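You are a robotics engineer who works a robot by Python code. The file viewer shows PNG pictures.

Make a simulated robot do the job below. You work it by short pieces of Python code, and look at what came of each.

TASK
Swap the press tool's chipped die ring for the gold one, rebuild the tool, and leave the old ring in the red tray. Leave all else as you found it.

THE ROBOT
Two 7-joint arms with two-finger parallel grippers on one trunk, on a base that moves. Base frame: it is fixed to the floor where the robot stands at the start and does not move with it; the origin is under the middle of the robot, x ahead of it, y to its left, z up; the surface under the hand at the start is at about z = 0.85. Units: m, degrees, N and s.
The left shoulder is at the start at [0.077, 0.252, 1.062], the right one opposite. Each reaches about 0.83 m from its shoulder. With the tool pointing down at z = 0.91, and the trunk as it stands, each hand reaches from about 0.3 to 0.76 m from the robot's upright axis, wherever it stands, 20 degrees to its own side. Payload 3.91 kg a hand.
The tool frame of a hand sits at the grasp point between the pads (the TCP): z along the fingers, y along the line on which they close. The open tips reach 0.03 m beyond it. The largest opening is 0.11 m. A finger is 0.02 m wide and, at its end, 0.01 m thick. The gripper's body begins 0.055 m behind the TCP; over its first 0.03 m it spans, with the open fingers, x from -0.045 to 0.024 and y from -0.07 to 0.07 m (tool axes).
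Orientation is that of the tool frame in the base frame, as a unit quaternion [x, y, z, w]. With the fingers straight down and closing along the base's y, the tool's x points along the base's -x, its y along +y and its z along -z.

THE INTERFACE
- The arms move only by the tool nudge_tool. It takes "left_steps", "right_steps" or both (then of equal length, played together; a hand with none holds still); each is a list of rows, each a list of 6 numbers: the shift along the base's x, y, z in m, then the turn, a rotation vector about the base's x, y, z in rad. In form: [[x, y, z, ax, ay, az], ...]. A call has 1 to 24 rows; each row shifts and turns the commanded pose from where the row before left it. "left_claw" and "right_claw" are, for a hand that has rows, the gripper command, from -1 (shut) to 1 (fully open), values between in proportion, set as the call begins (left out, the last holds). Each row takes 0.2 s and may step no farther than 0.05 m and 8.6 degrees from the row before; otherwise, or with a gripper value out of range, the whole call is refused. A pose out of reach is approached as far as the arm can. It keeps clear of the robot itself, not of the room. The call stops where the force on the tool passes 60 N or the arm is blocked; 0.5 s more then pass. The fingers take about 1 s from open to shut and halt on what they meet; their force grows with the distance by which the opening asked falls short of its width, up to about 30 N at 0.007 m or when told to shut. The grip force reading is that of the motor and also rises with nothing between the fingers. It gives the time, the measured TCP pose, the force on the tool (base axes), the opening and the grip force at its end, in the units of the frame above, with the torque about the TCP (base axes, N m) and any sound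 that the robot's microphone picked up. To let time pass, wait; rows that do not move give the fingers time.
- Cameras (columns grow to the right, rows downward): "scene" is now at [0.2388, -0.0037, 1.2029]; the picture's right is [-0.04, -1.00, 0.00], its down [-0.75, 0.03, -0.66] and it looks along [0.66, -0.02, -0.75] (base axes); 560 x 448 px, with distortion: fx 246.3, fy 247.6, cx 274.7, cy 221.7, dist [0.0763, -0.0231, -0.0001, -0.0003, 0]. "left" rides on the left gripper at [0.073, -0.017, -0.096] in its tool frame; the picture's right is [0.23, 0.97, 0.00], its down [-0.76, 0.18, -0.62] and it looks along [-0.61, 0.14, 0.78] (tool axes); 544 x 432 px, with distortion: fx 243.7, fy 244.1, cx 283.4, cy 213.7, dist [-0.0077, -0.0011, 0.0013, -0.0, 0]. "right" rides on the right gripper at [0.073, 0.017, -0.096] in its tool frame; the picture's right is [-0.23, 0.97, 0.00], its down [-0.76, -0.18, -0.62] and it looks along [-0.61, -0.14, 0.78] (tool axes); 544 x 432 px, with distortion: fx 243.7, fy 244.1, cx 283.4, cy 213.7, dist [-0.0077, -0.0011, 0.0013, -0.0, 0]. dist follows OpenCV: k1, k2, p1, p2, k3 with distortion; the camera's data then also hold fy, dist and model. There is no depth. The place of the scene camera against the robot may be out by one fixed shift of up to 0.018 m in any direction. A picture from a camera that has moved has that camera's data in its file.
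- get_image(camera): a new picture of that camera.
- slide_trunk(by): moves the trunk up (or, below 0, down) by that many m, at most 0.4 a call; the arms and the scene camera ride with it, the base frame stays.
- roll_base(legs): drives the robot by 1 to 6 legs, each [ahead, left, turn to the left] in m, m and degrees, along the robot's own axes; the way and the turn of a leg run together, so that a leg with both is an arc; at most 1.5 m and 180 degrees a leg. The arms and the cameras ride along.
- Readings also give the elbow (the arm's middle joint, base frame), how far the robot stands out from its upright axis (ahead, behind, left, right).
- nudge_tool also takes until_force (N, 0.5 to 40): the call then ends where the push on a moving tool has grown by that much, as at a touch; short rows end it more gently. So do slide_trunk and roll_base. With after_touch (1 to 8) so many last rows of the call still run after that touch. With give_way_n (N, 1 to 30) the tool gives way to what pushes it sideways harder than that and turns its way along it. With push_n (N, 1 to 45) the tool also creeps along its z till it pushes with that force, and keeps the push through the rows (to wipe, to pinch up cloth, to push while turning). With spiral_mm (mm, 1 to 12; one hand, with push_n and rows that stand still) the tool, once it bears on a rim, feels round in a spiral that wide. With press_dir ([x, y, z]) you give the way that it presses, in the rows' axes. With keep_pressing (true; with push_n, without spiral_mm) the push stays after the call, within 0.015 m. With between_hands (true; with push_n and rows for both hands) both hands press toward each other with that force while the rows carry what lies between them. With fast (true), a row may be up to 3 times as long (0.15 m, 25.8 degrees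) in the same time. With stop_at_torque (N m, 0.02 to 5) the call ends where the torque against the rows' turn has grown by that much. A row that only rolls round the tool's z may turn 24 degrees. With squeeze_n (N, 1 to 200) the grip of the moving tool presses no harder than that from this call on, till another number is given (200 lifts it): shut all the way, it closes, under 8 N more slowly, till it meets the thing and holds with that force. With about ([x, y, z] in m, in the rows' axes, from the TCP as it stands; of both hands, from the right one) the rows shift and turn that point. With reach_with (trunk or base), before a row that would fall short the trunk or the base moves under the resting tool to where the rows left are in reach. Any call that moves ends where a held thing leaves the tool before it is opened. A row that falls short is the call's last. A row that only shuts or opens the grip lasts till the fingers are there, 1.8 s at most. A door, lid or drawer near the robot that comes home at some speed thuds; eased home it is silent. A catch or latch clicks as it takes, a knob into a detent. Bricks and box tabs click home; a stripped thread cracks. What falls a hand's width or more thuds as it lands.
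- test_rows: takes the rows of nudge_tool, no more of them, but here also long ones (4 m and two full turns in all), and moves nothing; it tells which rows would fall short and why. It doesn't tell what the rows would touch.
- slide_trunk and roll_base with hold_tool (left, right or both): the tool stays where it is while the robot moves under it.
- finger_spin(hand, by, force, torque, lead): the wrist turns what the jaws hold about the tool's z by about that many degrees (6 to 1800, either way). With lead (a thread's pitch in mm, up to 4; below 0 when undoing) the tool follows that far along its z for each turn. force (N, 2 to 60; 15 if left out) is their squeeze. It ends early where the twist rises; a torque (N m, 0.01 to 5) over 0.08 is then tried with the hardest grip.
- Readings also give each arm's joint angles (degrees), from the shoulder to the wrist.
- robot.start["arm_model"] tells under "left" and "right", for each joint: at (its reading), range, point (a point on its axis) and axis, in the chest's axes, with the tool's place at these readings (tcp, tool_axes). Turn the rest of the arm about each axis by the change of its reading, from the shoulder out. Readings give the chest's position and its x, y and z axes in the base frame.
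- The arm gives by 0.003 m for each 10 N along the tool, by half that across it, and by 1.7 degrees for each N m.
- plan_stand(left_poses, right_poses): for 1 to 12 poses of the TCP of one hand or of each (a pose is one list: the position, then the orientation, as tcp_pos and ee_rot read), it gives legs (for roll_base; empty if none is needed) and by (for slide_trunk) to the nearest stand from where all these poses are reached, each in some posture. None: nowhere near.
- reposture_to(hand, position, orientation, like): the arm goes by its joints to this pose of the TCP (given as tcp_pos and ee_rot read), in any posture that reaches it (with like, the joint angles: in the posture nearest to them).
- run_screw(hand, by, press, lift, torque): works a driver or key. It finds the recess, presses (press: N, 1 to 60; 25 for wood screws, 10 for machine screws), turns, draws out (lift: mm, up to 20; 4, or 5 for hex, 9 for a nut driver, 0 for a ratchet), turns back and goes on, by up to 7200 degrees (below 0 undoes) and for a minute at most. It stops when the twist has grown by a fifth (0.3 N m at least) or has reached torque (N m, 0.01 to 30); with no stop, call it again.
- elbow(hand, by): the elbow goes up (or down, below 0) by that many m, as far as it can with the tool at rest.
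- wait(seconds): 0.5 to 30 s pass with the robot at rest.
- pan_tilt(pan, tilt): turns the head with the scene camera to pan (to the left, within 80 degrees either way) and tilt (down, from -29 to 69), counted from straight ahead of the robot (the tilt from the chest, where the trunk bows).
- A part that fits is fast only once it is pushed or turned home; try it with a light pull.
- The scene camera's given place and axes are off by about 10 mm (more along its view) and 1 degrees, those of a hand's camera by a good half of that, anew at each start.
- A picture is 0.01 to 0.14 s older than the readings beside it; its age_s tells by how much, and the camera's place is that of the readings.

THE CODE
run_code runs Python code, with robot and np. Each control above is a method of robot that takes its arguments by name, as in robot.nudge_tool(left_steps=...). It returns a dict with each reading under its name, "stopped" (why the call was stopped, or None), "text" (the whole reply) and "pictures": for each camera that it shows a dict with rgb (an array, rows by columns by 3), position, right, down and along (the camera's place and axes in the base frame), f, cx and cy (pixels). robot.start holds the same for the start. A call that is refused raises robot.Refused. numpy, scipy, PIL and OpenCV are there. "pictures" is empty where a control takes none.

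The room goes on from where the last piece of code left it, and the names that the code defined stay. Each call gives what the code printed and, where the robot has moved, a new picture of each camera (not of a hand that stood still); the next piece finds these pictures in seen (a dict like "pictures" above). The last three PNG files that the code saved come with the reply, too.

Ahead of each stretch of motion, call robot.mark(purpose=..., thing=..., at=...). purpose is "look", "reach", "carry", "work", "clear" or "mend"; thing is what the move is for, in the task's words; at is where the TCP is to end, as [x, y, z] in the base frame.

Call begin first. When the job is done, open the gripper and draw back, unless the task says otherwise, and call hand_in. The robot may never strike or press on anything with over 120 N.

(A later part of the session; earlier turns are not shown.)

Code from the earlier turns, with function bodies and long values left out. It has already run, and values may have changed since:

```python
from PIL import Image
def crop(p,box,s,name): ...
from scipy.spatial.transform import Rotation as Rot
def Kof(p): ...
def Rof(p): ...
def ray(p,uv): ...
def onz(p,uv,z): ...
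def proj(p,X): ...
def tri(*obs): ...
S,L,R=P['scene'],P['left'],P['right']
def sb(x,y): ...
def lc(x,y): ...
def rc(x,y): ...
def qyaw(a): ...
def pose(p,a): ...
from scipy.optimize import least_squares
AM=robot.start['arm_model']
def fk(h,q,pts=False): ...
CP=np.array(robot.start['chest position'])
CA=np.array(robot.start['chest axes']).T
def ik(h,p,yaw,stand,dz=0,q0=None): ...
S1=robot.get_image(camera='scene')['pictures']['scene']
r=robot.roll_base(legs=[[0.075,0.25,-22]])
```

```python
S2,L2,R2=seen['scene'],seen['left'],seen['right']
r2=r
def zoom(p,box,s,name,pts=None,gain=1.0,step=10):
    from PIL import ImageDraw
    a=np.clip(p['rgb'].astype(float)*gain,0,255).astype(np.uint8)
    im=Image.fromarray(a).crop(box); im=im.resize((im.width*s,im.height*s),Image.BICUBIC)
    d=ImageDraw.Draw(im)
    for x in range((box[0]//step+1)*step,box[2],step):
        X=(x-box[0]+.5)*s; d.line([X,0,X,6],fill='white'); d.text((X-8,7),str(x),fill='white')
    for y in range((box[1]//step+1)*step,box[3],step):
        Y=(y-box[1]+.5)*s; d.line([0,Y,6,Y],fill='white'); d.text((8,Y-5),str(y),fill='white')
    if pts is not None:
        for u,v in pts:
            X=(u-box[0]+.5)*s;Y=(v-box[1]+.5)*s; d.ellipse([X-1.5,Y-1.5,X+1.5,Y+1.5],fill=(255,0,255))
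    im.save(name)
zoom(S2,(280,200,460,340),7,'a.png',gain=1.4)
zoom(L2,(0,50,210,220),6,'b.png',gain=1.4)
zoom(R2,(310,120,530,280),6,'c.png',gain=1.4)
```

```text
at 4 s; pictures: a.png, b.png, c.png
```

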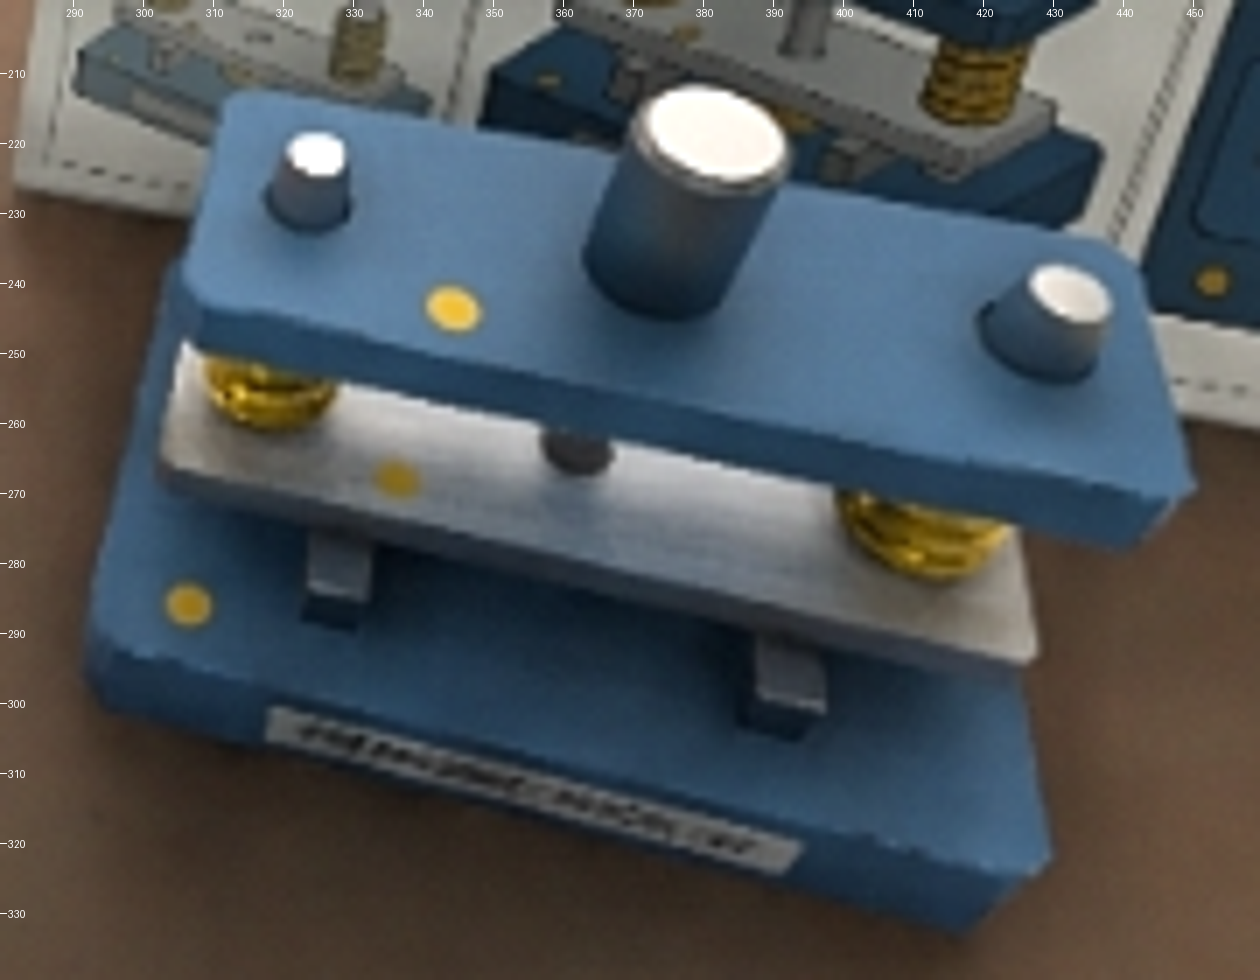

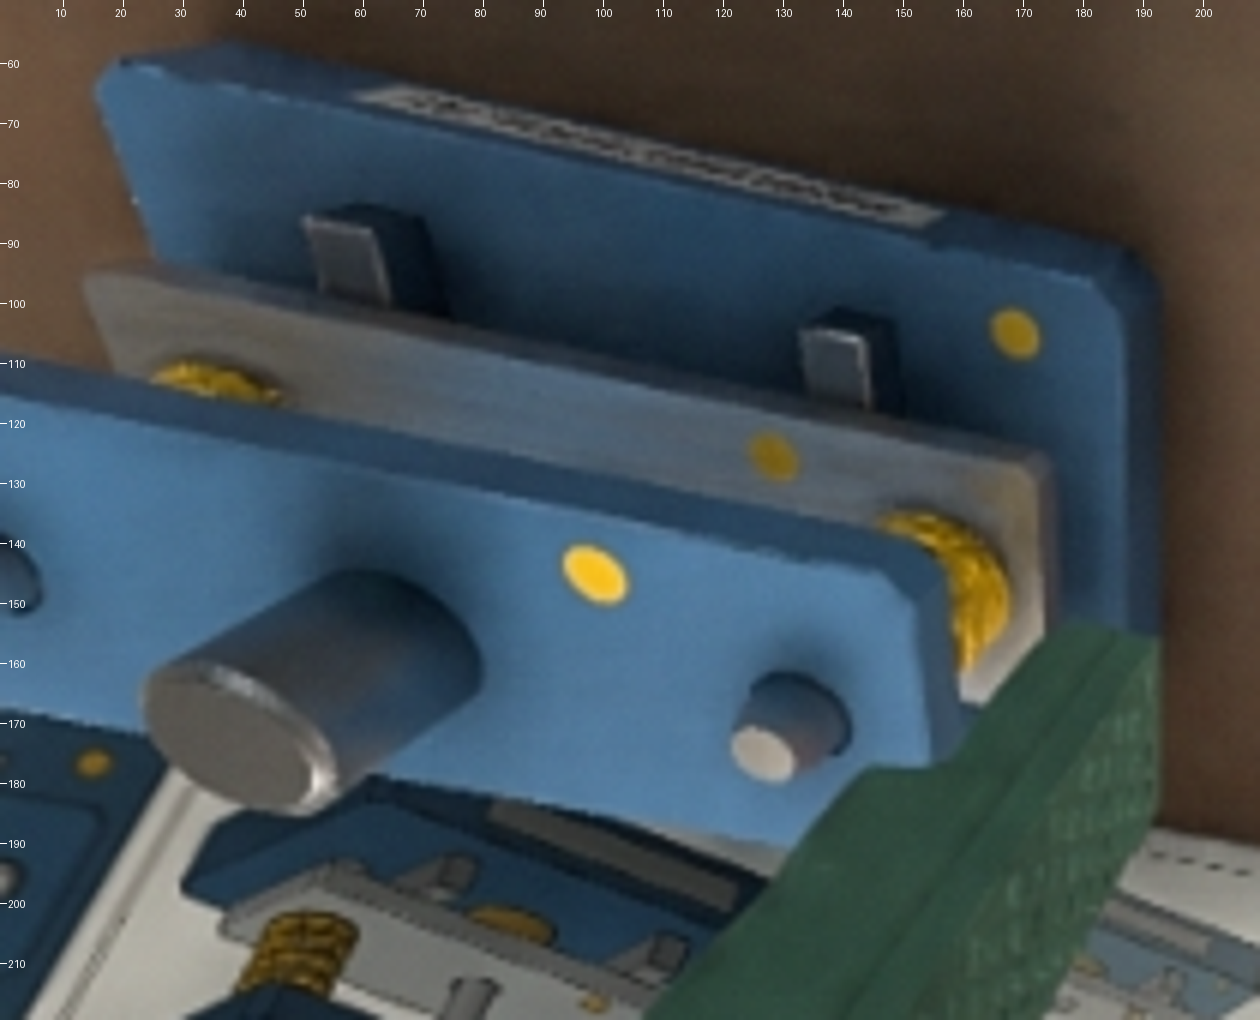

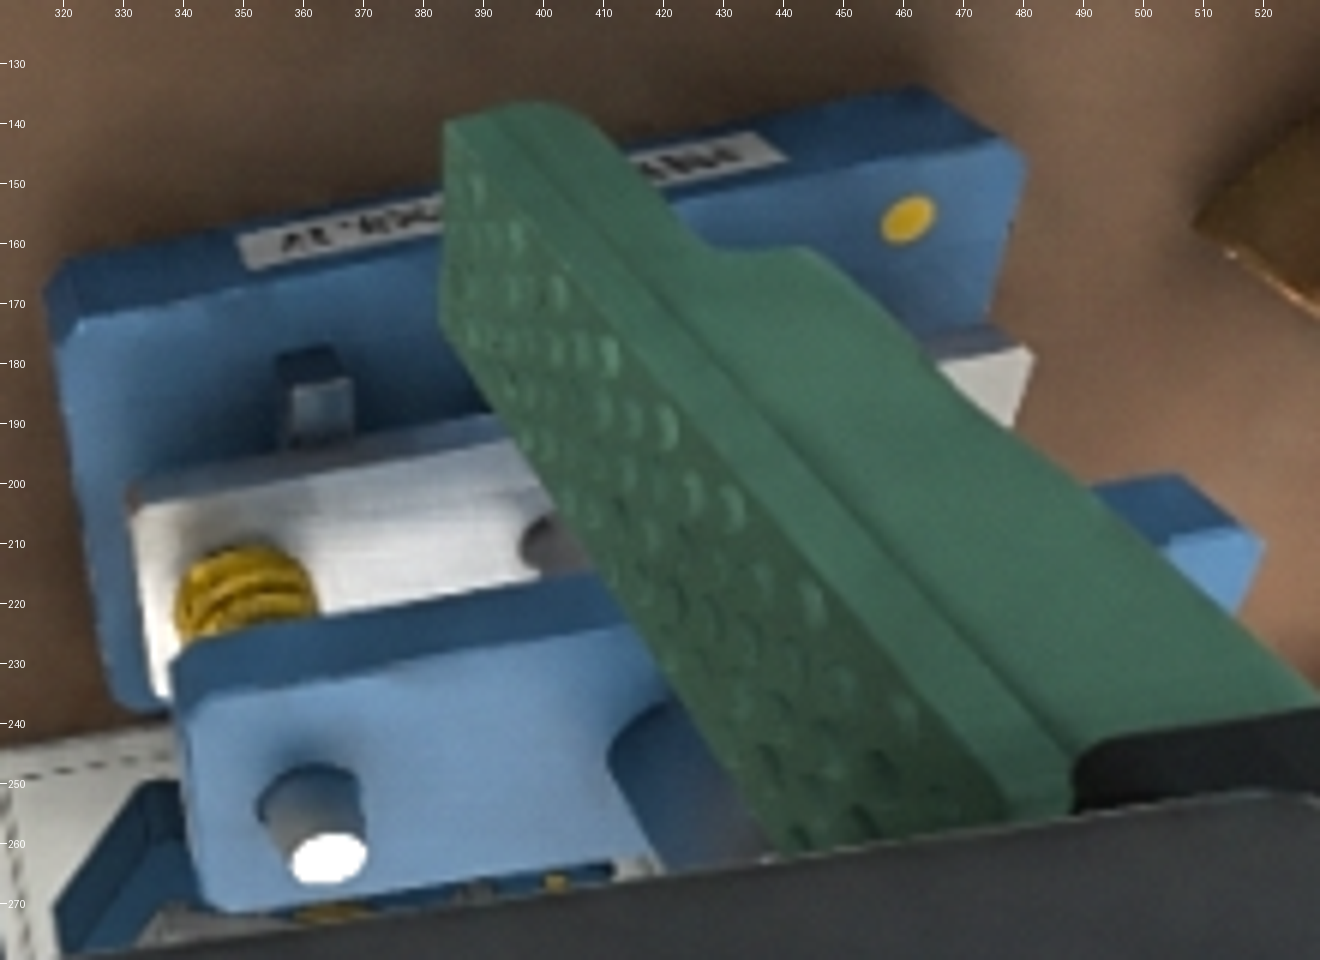

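```python
zoom(S2,(150,135,290,310),7,'a.png',gain=1.4)
zoom(L2,(215,80,390,290),6,'b.png',gain=1.4)
zoom(S1,(260,160,410,300),7,'c.png',gain=1.4)
```

```text
at 4 s; pictures: a.png, b.png, c.png
```

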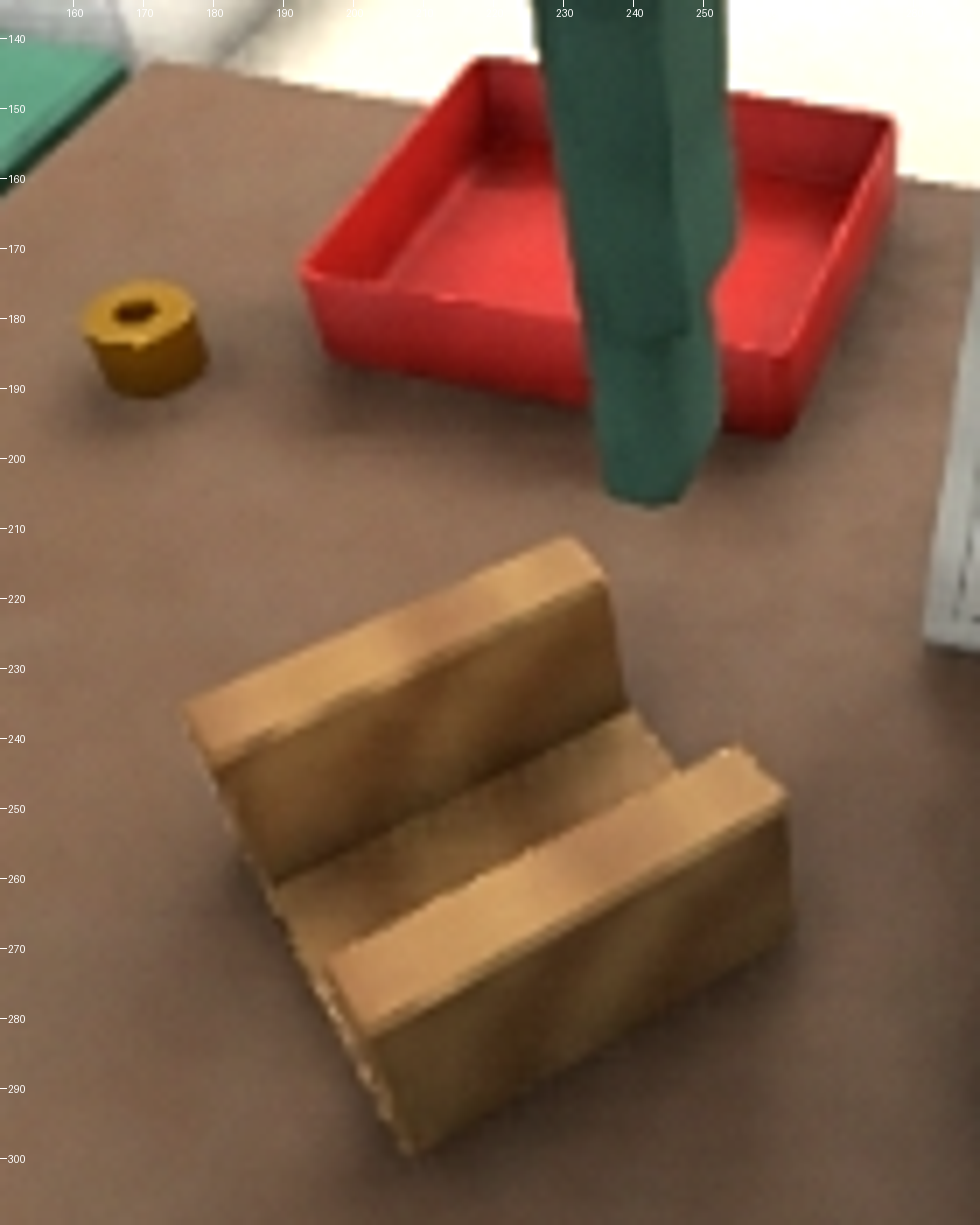

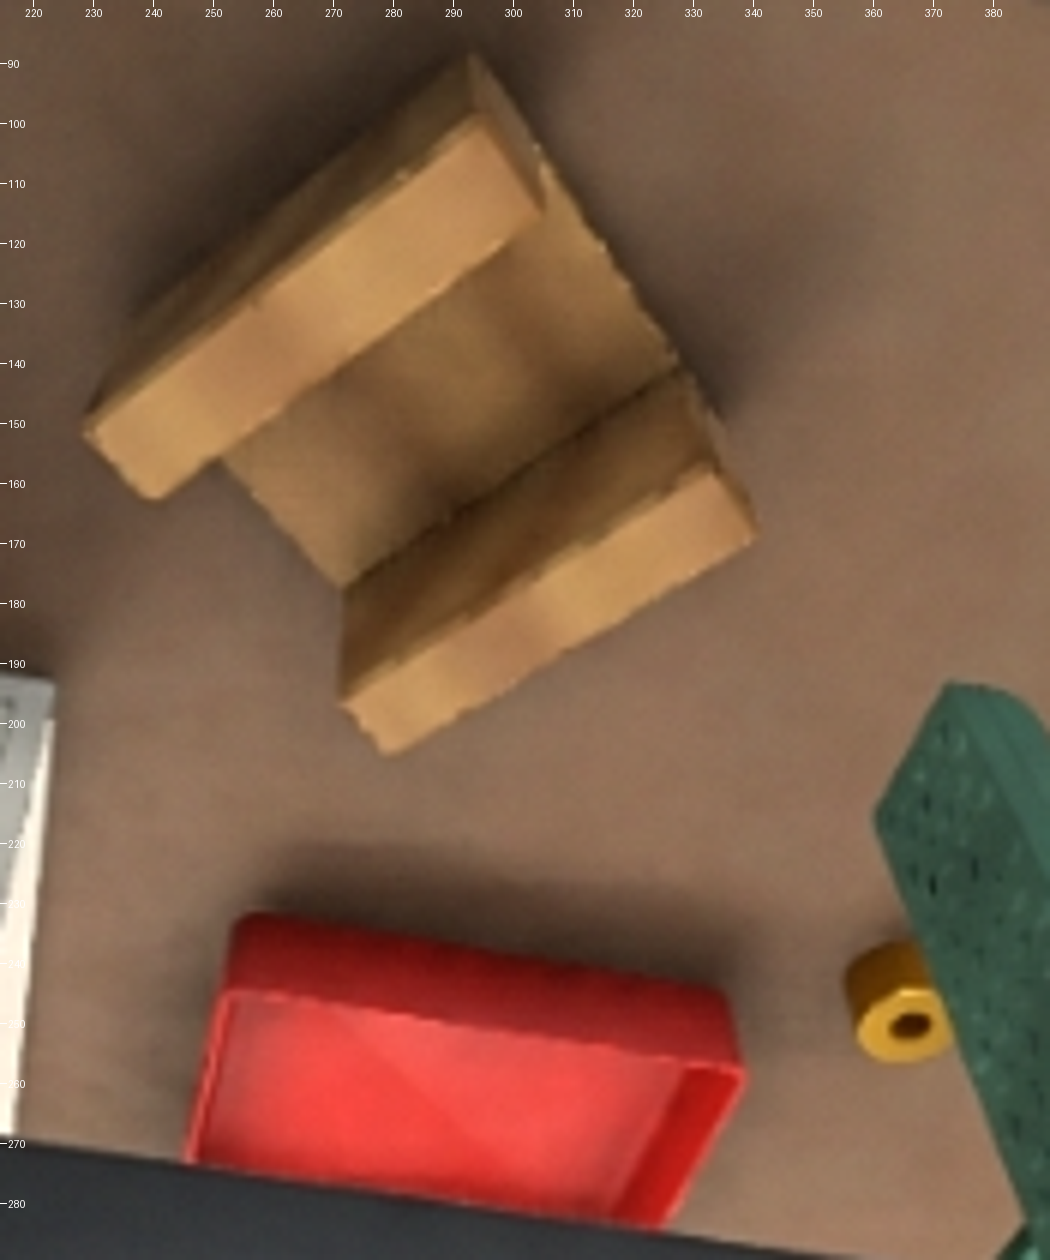

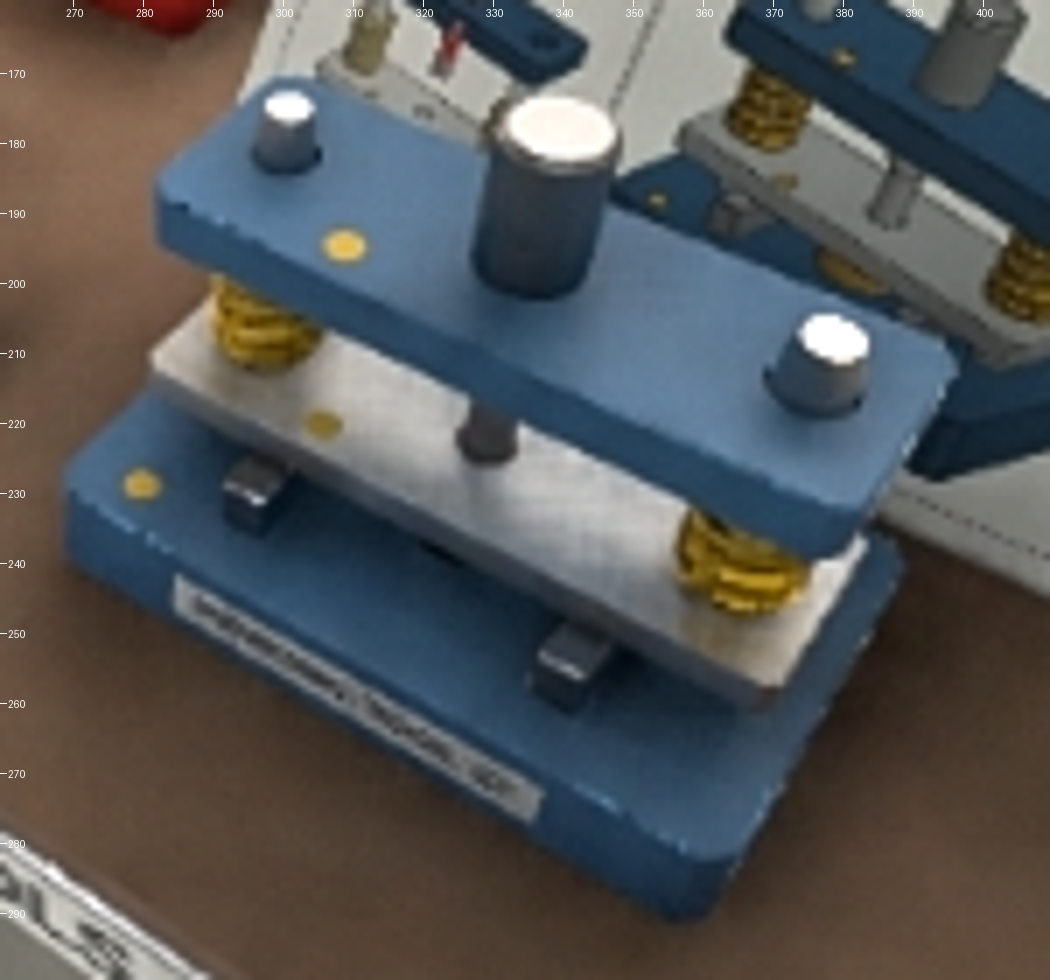

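```python
zoom(R2,(130,170,220,260),10,'a.png',gain=1.6)
zoom(L,(40,100,250,260),6,'b.png',gain=1.4)
zoom(L,(340,180,430,270),10,'c.png',gain=1.6)
def toolpts(r,h,pts):
    return np.array(r[h+'_tcp_pos'])+Rot.from_quat(r[h+'_ee_rot']).apply(pts)
fp=[[.01,.055,.03],[-.01,.055,.03],[.01,-.055,.03],[-.01,-.055,.03]]
print(proj(L2,toolpts(r2,'left',fp)));print(proj(R2,toolpts(r2,'right',fp)))
for rr,pp,h in ((robot.start,L,'left'),(r2,L2,'left'),(robot.start,R,'right'),(r2,R2,'right')):
    Rt=Rot.from_quat(rr[h+'_ee_rot']); print(h,Rt.inv().apply(pp['position']-rr[h+'_tcp_pos']),Rt.inv().apply(pp['along']),rr[h+'_ee_rot'])
```

```text
[[375.3707 183.1603]
 [361.4448 208.9993]
 [186.2634 143.7769]
 [186.8163 175.7404]]
[[379.2757 142.929 ]
 [378.9129 174.8898]
 [190.6363 183.054 ]
 [204.6789 208.8739]]
left [ 0.074  -0.0161 -0.096 ] [-0.6064  0.1447  0.7819] [0.0, 1.0, -0.001, 0.0]
left [ 0.0723 -0.0161 -0.0953] [-0.6076  0.1413  0.7816] [0.194, 0.981, 0.0, 0.0]
right [ 0.0723  0.0159 -0.0965] [-0.6054 -0.1424  0.7831] [0.0, 1.0, 0.001, 0.0]
right [ 0.072   0.0163 -0.0957] [-0.6072 -0.1397  0.7822] [0.195, 0.981, 0.0, 0.0]
at 4 s; pictures: a.png, b.png, c.png
```

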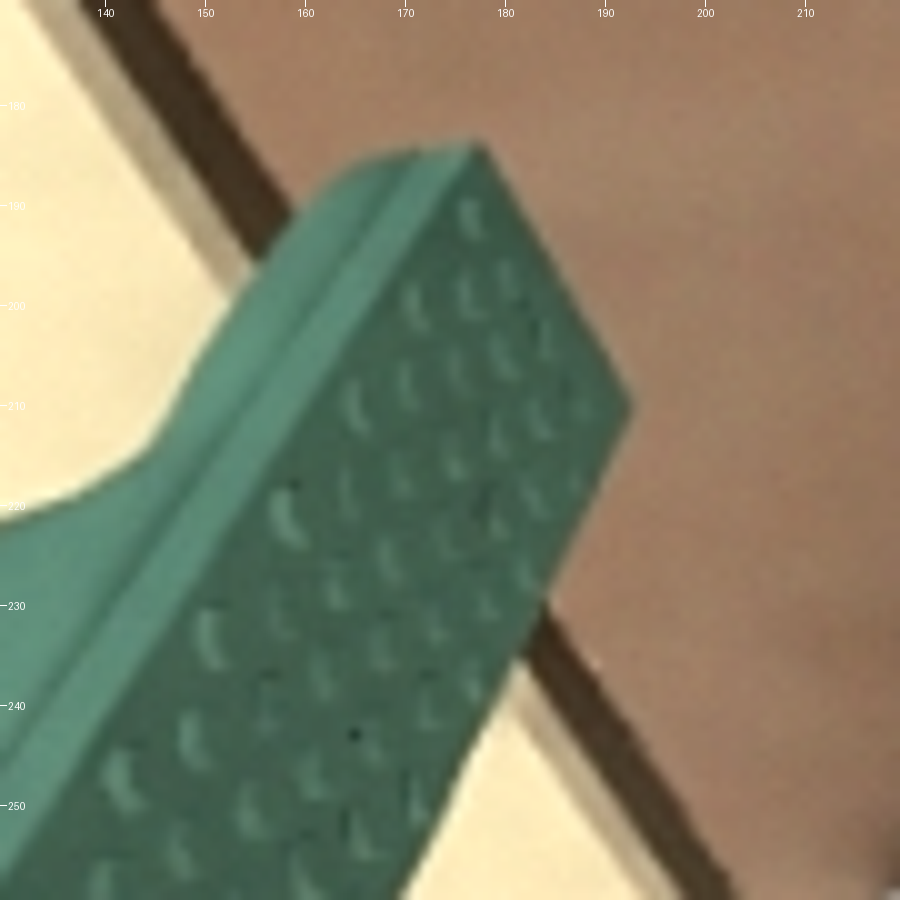

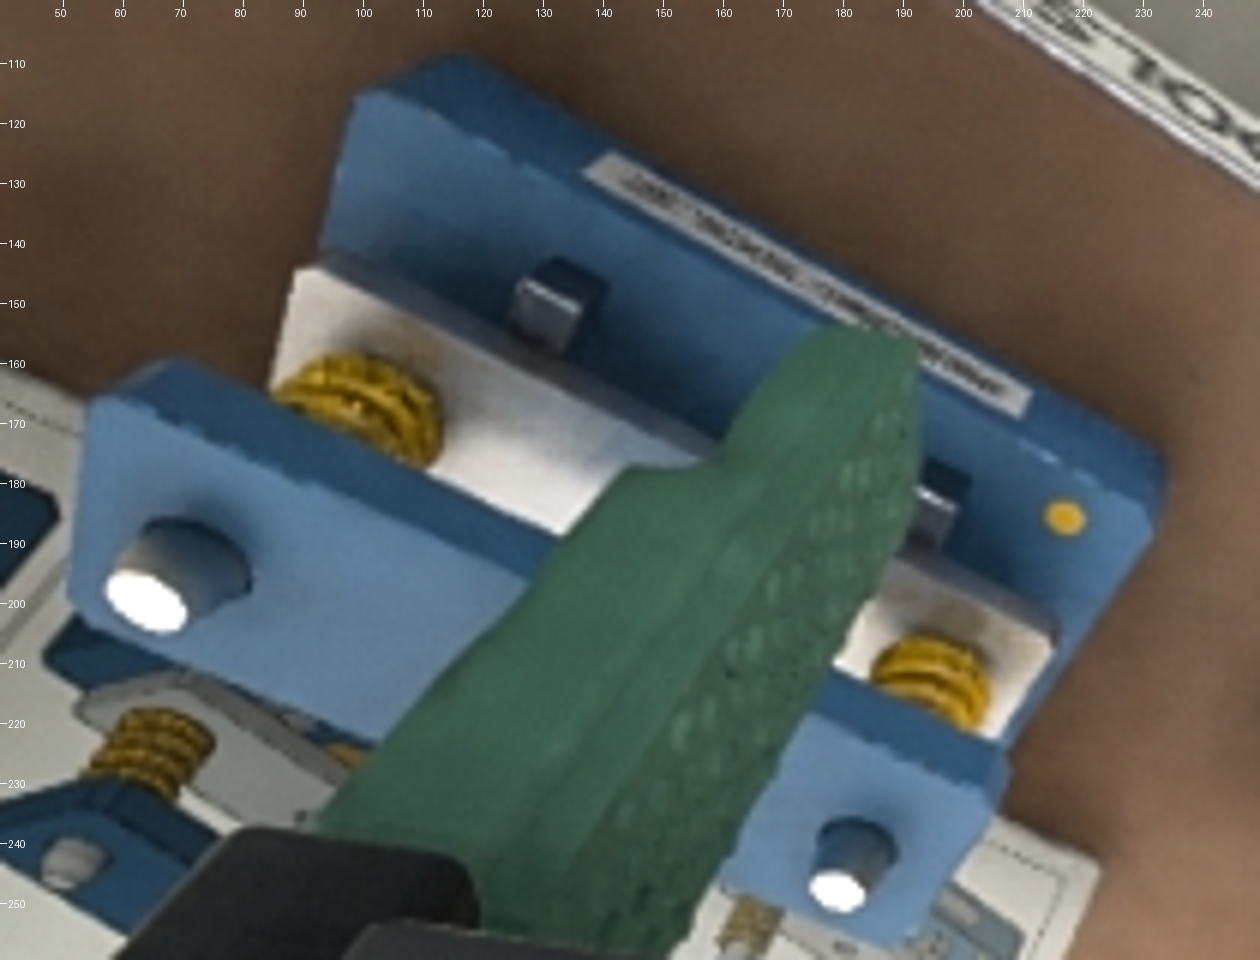

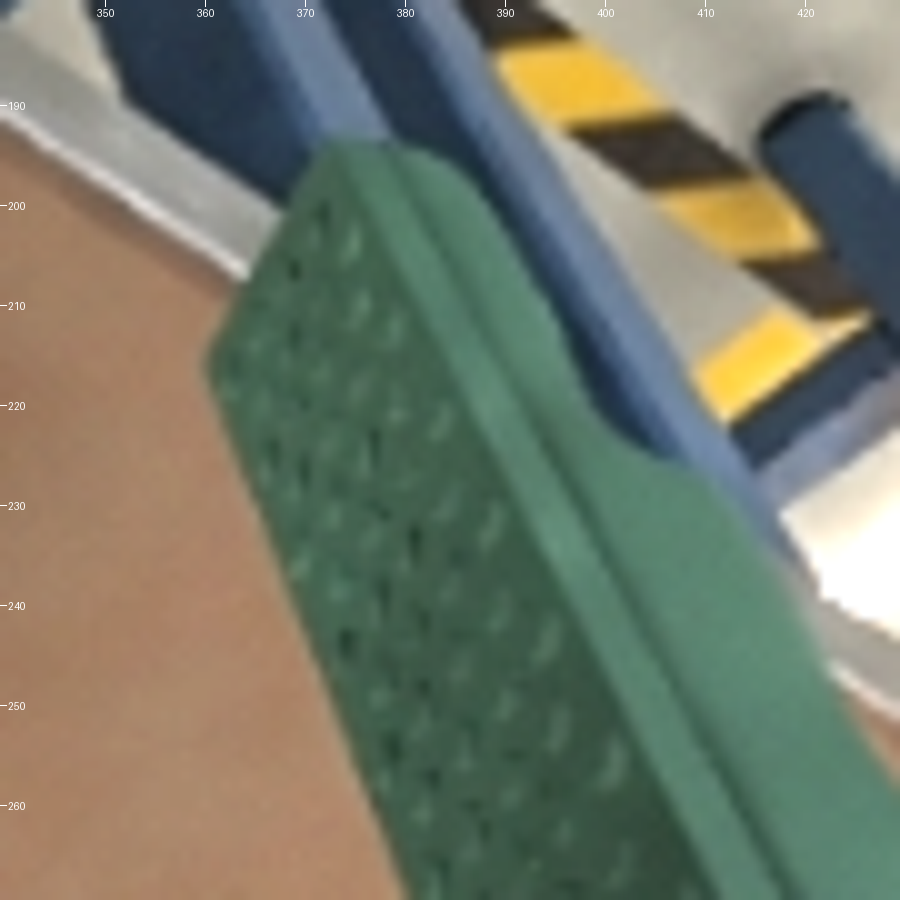

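```python
def Z(box,s): return lambda x,y:(box[0]+x/s-.5,box[1]+y/s-.5)
VIEWS={}; OBS=[]
def addview(name,cam,p,r): VIEWS[name]=dict(cam=cam,p=p,r=r)
addview('S0','scene',S,robot.start);addview('S1','scene',S1,robot.start);addview('S2','scene',S2,r2)
addview('L0','left',L,robot.start);addview('L2','left',L2,r2);addview('R0','right',R,robot.start);addview('R2','right',R2,r2)
def ob(v,f,sig=0.4,**kw):
    for k,xy in kw.items(): OBS.append((v,k,np.array(f(*xy)),sig))
ob('S0',Z((190,140),8),pL=(199,182),pR=(825,321),sh=(496,148),dT=(298,329),dS=(339,536),dB=(152,655))
ob('S0',Z((190,140),8),0.7,lTL=(216,745),lTR=(663,877),lBR=(662,913),lBL=(220,782),rR=(642,738),rL=(270,632))
ob('S1',Z((260,160),7),pL=(289,108),pR=(833,338),sh=(559,128),dT=(345,246),dS=(323,424),dB=(142,485))
ob('S1',Z((260,160),7),0.7,lTL=(174,573),lTR=(543,793),lBR=(536,825),lBL=(176,612),rR=(555,663),rL=(240,492))
ob('S2',Z((280,200),7),pL=(316,154),pR=(1070,293),sh=(713,133),dT=(453,309),dS=(396,480),dB=(188,605))
ob('S2',Z((280,200),7),0.7,lTL=(270,706),lTR=(803,843),lBR=(786,875),lBL=(265,742),rR=(790,704),rL=(336,596))
ob('L2',Z((0,50),6),pL=(763,754),sh=(232,742),dT=(595,574),dS=(774,456),dB=(1015,334))
ob('L2',Z((0,50),6),0.7,lTL=(935,227),lTR=(355,99),lBR=(385,84),lBL=(947,211),rR=(337,222),rL=(831,333))
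ob('L0',Z((40,100),6),pL=(837,891),pR=(146,600),dB=(1065,518))
ob('L0',Z((40,100),6),0.7,lTL=(1018,418),lTR=(582,174),lBR=(610,151),lBL=(1033,395),rR=(549,292))
ob('R2',Z((310,120),6),pR=(329,858),dB=(908,219))
ob('R2',Z((310,120),6),0.7,lTL=(790,160),lTR=(248,272),lBR=(236,236),lBL=(753,131),rR=(321,384))
ob('S2',Z((150,135),7),0.8,w1=(372,1037),w2=(792,796),w3=(738,745),w4=(325,962),w5=(220,767),w6=(608,577),w7=(570,535),w8=(180,707),wb=(412,1158),gold=(137,311),t1=(300,272),t2=(785,352),bBL=(921,643),wf1=(275,888),wf2=(630,708))
ob('S2',Z((150,135),7),0.8,t3=(895,117),t4=(478,57))
ob('L2',Z((215,80),6),0.8,w1=(482,113),w2=(82,432),w3=(152,503),w4=(546,208),w5=(708,463),w6=(340,705),w7=(388,758),w8=(761,537),wb=(472,52),gold=(910,1024),t1=(745,1070),t2=(224,992),bBL=(56,680),wf1=(682,368),wf2=(345,588))
ob('L0',Z((40,100),6),0.8,bBL=(1102,868))
ob('L0',lc,1.2,w1=(1255,560),w2=(1005,605),w3=(1020,642),wb=(1243,485),w7=(1080,770),w8=(1292,735))
ob('S0',sb,1.0,w1=(180,600),w2=(478,495),wb=(247,698),w7=(410,353),w8=(133,425),t1=(317,208),t2=(608,272),t4=(472,85))
ob('R0',rc,0.8,bBR=(122,553)); ob('R2',lambda x,y:(x,y),1.5,bBR=(218,259),tc=(131,150)); ob('S2',lambda x,y:(x,y),1.5,bBR=(548,275))
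ob('S0',lambda x,y:(x,y),2,tc=(463,370)); ob('R0',lambda x,y:(x,y),2,tc=(211,88))
FING={'left':[((1,1),(372.3,193.2)),((-1,1),(359.8,216.0)),((1,-1),(192.8,155.8)),((-1,-1),(193.0,183.3))],
      'right':[((1,1),(383.5,140)),((-1,1),(382.8,172.5)),((1,-1),(177.6,183.3)),((-1,-1),(192.9,210.1))]}
MOUNT={}
for h,sg in (('left',-1),('right',1)):
    pp,rr=(L,robot.start) if h=='left' else (R,robot.start)
    MOUNT[h]=(np.array([0.0727,0.016*sg,-0.096]),Rot.from_quat(rr[h+'_ee_rot']).inv().as_matrix()@Rof(pp))
def fastproj(p,c):
    x=c[...,0]/c[...,2];y=c[...,1]/c[...,2];k1,k2,p1,p2,k3=p['dist'];r2_=x*x+y*y;g=1+k1*r2_+k2*r2_**2
    return np.stack([p['f']*(x*g+2*p1*x*y+p2*(r2_+2*x*x))+p['cx'],p['fy']*(y*g+p1*(r2_+2*y*y)+2*p2*x*y)+p['cy']],-1)
rv=lambda v:Rot.from_rotvec(v).as_matrix()
def campose(cam,p,r,c,dv=np.zeros(6)):
    if cam=='scene':
        R0=Rof(p); hd=np.radians(r['robot x, y, heading'][2])
        return p['position']+R0@c[:3]+rv([0,0,hd])@c[6:9]+dv[:3], rv(dv[3:])@R0@rv(c[3:6])
    Rt=rv(dv[3:])@Rot.from_quat(r[cam+'_ee_rot']).as_matrix(); m,Rm=MOUNT[cam]
    return np.array(r[cam+'_tcp_pos'])+dv[:3]+Rt@(m+c[:3]), Rt@Rm@rv(c[3:6])
CAL={'scene':np.zeros(9),'left':np.zeros(6),'right':np.zeros(6)}; PTS={}; DV={}; FG=np.array([0.01,0.03,0.055])
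EXTRA=[lambda X:[(X['pL'][2]-X['pR'][2])/0.0002,(X['rL'][2]-X['rR'][2])/0.0003,(X['lTL'][2]-X['lTR'][2])/0.0003,(X['lBL'][2]-X['lBR'][2])/0.0003]+list(((X['pL']+X['pR'])/2-X['sh'])[:2]/0.0007)+[(X['w1'][2]-X['w%d'%i][2])/0.0005 for i in range(2,9)]+[(X['t1'][2]-X['t%d'%i][2])/0.001 for i in (2,3,4)]+[(X['wb'][2]-X['bBL'][2])/0.002,(X['wb'][2]-X['bBR'][2])/0.002,(X['wb'][2]-X['tc'][2])/0.002]]
def fix(cam,p,r,dv=np.zeros(6)):
    o,Rm=campose(cam,p,r,CAL[cam],dv); q=dict(p); q.update(position=o,right=Rm[:,0],down=Rm[:,1],along=Rm[:,2]); return q
def V(n): v=VIEWS[n]; return fix(v['cam'],v['p'],v['r'],DV.get(n,np.zeros(6)))
def BA(verbose=True):
    global FG
    names=sorted({o[1] for o in OBS}); vs=list(VIEWS)
    for n in names:
        if n not in PTS:
            os_=[(V(v),uv) for v,k,uv,s in OBS if k==n]
            PTS[n]=tri(*os_)[0] if len(os_)>1 else onz(*os_[0],0.89)
    x0=np.r_[CAL['scene'],CAL['left'],CAL['right'],FG,np.concatenate([DV.get(v,np.zeros(6)) for v in vs]),np.concatenate([PTS[n] for n in names])]
    idx={v:[i for i,o in enumerate(OBS) if o[0]==v] for v in vs}
    def un(x):
        c={'scene':x[:9],'left':x[9:15],'right':x[15:21]}; fg=x[21:24]
        dv={v:x[24+6*i:30+6*i] for i,v in enumerate(vs)}; k=24+6*len(vs)
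        return c,fg,dv,{n:x[k+3*i:k+3*i+3] for i,n in enumerate(names)}
    def f(x,rep=False):
        c,fg,dv,X=un(x); res=[]
        for v in vs:
            if not idx[v]: res.append(dv[v]*1e3); continue
            w=VIEWS[v]; o,Rm=campose(w['cam'],w['p'],w['r'],c[w['cam']],dv[v])
            e=fastproj(w['p'],(np.array([X[OBS[i][1]] for i in idx[v]])-o)@Rm)-np.array([OBS[i][2] for i in idx[v]])
            if rep: print(v,'rms',np.sqrt((e**2).mean()).round(2),[(OBS[i][1],e[j].round(1).tolist()) for j,i in enumerate(idx[v]) if np.abs(e[j]).max()>2.2*OBS[i][3]],(dv[v]*1e3).round(1))
            res.append((e/np.array([OBS[i][3] for i in idx[v]])[:,None]).ravel())
            sp=0.001 if v in('S0','S1','L0','R0') else 0.0005
            res.append(dv[v]/np.r_[[sp]*3,[0.002]*3])
        for h in ('left','right'):
            m,Rm=MOUNT[h]; pp=L if h=='left' else R
            Q=np.array([[s[0]*fg[0],s[1]*fg[2],fg[1]] for s,uv in FING[h]])
            e=fastproj(pp,(Q-m-c[h][:3])@(Rm@rv(c[h][3:])))-np.array([uv for s,uv in FING[h]])
            if rep: print(h,'fingers',e.round(1).tolist())
            res.append(e.ravel()/0.5); res.append(c[h]/np.r_[[.005]*3,[.012]*3])
        res.append(c['scene']/np.r_[[.008]*3,[.017]*3,[.009]*3]); res.append((fg-[.01,.03,.055])/[.001,.002,.0005])
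        for E in EXTRA: res.append(np.array(E(X)))
        return np.concatenate(res)
    s=least_squares(f,x0,x_scale=0.001,loss='soft_l1',f_scale=2.0,max_nfev=40)
    c,FG,dv,X=un(s.x); CAL.update(c); DV.update(dv); PTS.update(X)
    if verbose:
        f(s.x,True); print(CAL,FG)
        C=np.linalg.pinv(s.jac.T@s.jac); sd=un(np.sqrt(np.diag(C)))[3]
        return sd
sd=BA()
for n in sorted(PTS): print(n,PTS[n],(sd[n]*1e3).round(1))
```

```text
S0 rms 0.99 [('tc', [-5.3, -2.3])] [ 0.  -0.  -0.4 -0.3 -0.1  0.8]
S1 rms 0.28 [] [ 0.5 -1.7  0.  -1.2 -0.8 -1.7]
S2 rms 0.42 [] [0.  0.4 0.1 1.9 0.4 0.6]
L0 rms 0.54 [] [ 0.1  0.2  0.4  0.3 -0.3 -0.4]
L2 rms 0.32 [] [-0.1 -0.1 -0.3  0.2  0.1 -0.3]
R0 rms 1.05 [] [ 0.3 -0.4  0.4 -0.5 -0.4  0.2]
R2 rms 0.71 [] [-0.1  0.2  0.   0.2  0.3  0.1]
left fingers [[0.1, -0.0], [0.1, -0.3], [0.1, 0.1], [-0.3, 0.3]]
right fingers [[-0.0, -0.2], [-0.1, 0.4], [0.1, 0.2], [0.1, -0.4]]
{'scene': array([ 0.0018,  0.0008,  0.0035, -0.0026,  0.007 ,  0.0113,  0.0005,
       -0.0026, -0.004 ]), 'left': array([ 0.0073, -0.0031, -0.0032, -0.0004, -0.0018, -0.0022]), 'right': array([-0.0072,  0.0021,  0.0095, -0.0042,  0.0007,  0.0015])} [0.0094 0.0292 0.0553]
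bBL [0.6695 0.1066 0.852 ] [2.6 1.4 3.6]
bBR [ 0.5133 -0.2853  0.8505] [2.7 2.9 3.5]
dB [0.5254 0.0911 0.8779] [1.2 0.8 2.7]
dS [0.5338 0.049  0.903 ] [1.2 0.8 2.7]
dT [0.5331 0.0489 0.9585] [1.1 0.8 2.5]
gold [0.8076 0.3281 0.8811] [12.9  4.6 10.7]
lBL [0.5052 0.0778 0.8578] [1.3 0.8 2.8]
lBR [ 0.4672 -0.015   0.8578] [1.3 1.  2.8]
lTL [0.5068 0.0783 0.8686] [1.3 0.9 2.8]
lTR [ 0.4688 -0.0153  0.8686] [1.3 0.9 2.8]
pL [0.5614 0.0677 0.9713] [1.1 0.7 2.4]
pR [ 0.5146 -0.0469  0.9713] [1.2 0.9 2.4]
rL [0.517  0.0644 0.8921] [1.3 0.9 2.7]
rR [ 0.4851 -0.0128  0.8922] [1.2 0.9 2.7]
sh [0.5379 0.0103 0.9928] [1.1 0.8 2.4]
t1 [0.8161 0.2795 0.8847] [4.8 2.1 4.3]
t2 [0.7585 0.1345 0.8847] [4.  1.5 4.3]
t3 [0.8843 0.0862 0.8847] [6.8 2.6 4.4]
t4 [0.9419 0.2307 0.8847] [7.1 2.6 4.4]
tc [ 0.302  -0.2283  0.8511] [1.8 2.7 3.7]
w1 [0.5366 0.2356 0.9006] [1.3 1.1 2.9]
w2 [0.5828 0.1495 0.9007] [1.6 1.  2.9]
w3 [0.5998 0.1591 0.9005] [1.7 1.1 2.9]
w4 [0.5544 0.2454 0.9005] [1.4 1.1 2.9]
w5 [0.6091 0.2729 0.9005] [1.8 1.3 2.9]
w6 [0.6564 0.1876 0.9005] [2.1 1.3 2.9]
w7 [0.6725 0.1964 0.9005] [2.2 1.2 2.9]
w8 [0.6279 0.2835 0.9005] [1.9 1.4 2.9]
wb [0.5366 0.2361 0.8514] [1.5 1.2 3.2]
wf1 [0.6105 0.2744 0.8504] [3.7 1.9 6.8]
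wf2 [0.6528 0.1875 0.8546] [4.4 1.4 6.7]
at 4 s; pictures: none, as the robot has not moved
```

```python
def setframe():
    global C0,U,Vv,YAW
    C0=(PTS['pL']+PTS['pR'])/2; d=PTS['pL']-PTS['pR']; d[2]=0; Vv=d/np.linalg.norm(d); U=np.array([Vv[1],-Vv[0],0]); YAW=np.degrees(np.arctan2(U[1],U[0]))
setframe()
def W(u,v,z): return np.array([*(C0+U*u+Vv*v)[:2],z])
def T(X): d=np.array(X)-C0; return np.array([d@U,d@Vv,X[2]])
print(C0,YAW)
for n in ('dT','dS','dB','rL','rR','lTL','lTR','sh'): print(n,T(PTS[n]))
def rect(a,b,z,n=40):
    t=np.linspace(-1,1,n); return [W(a*x,s*b,z) for s in(-1,1) for x in t[::3]]+[W(s*a,b*x,z) for s in(-1,1) for x in t]
def circ(c,r,n=24): return [np.array(c)+[r*np.cos(a),r*np.sin(a),0] for a in np.linspace(0,2*np.pi,n,endpoint=False)]
M=rect(.026,.082,.958)+rect(.026,.082,.942)+rect(.026,.080,.902)+rect(.026,.080,.892)+rect(.052,.087,.877)+circ(W(0,.062,.902),.013)+circ(W(0,-.062,.902),.013)+circ(W(0,0,.958),.011)
zoom(V('S2'),(280,200,460,340),7,'a.png',proj(V('S2'),M),1.4)
zoom(V('L2'),(0,50,210,220),6,'b.png',proj(V('L2'),M),1.4)
zoom(V('R2'),(310,120,530,280),6,'c.png',proj(V('R2'),M),1.4)
```

```text
[0.538  0.0104 0.9713] -22.23188160803288
dT [-0.0191  0.0338  0.9585]
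dS [-0.0185  0.0341  0.903 ]
dB [-0.0422  0.07    0.8779]
rL [-0.0399  0.042   0.8921]
rR [-0.0401 -0.0415  0.8922]
lTL [-0.0546  0.051   0.8686]
lTR [-0.0543 -0.05    0.8686]
sh [-0.0001 -0.0002  0.9928]
at 4 s; pictures: a.png, b.png, c.png
```

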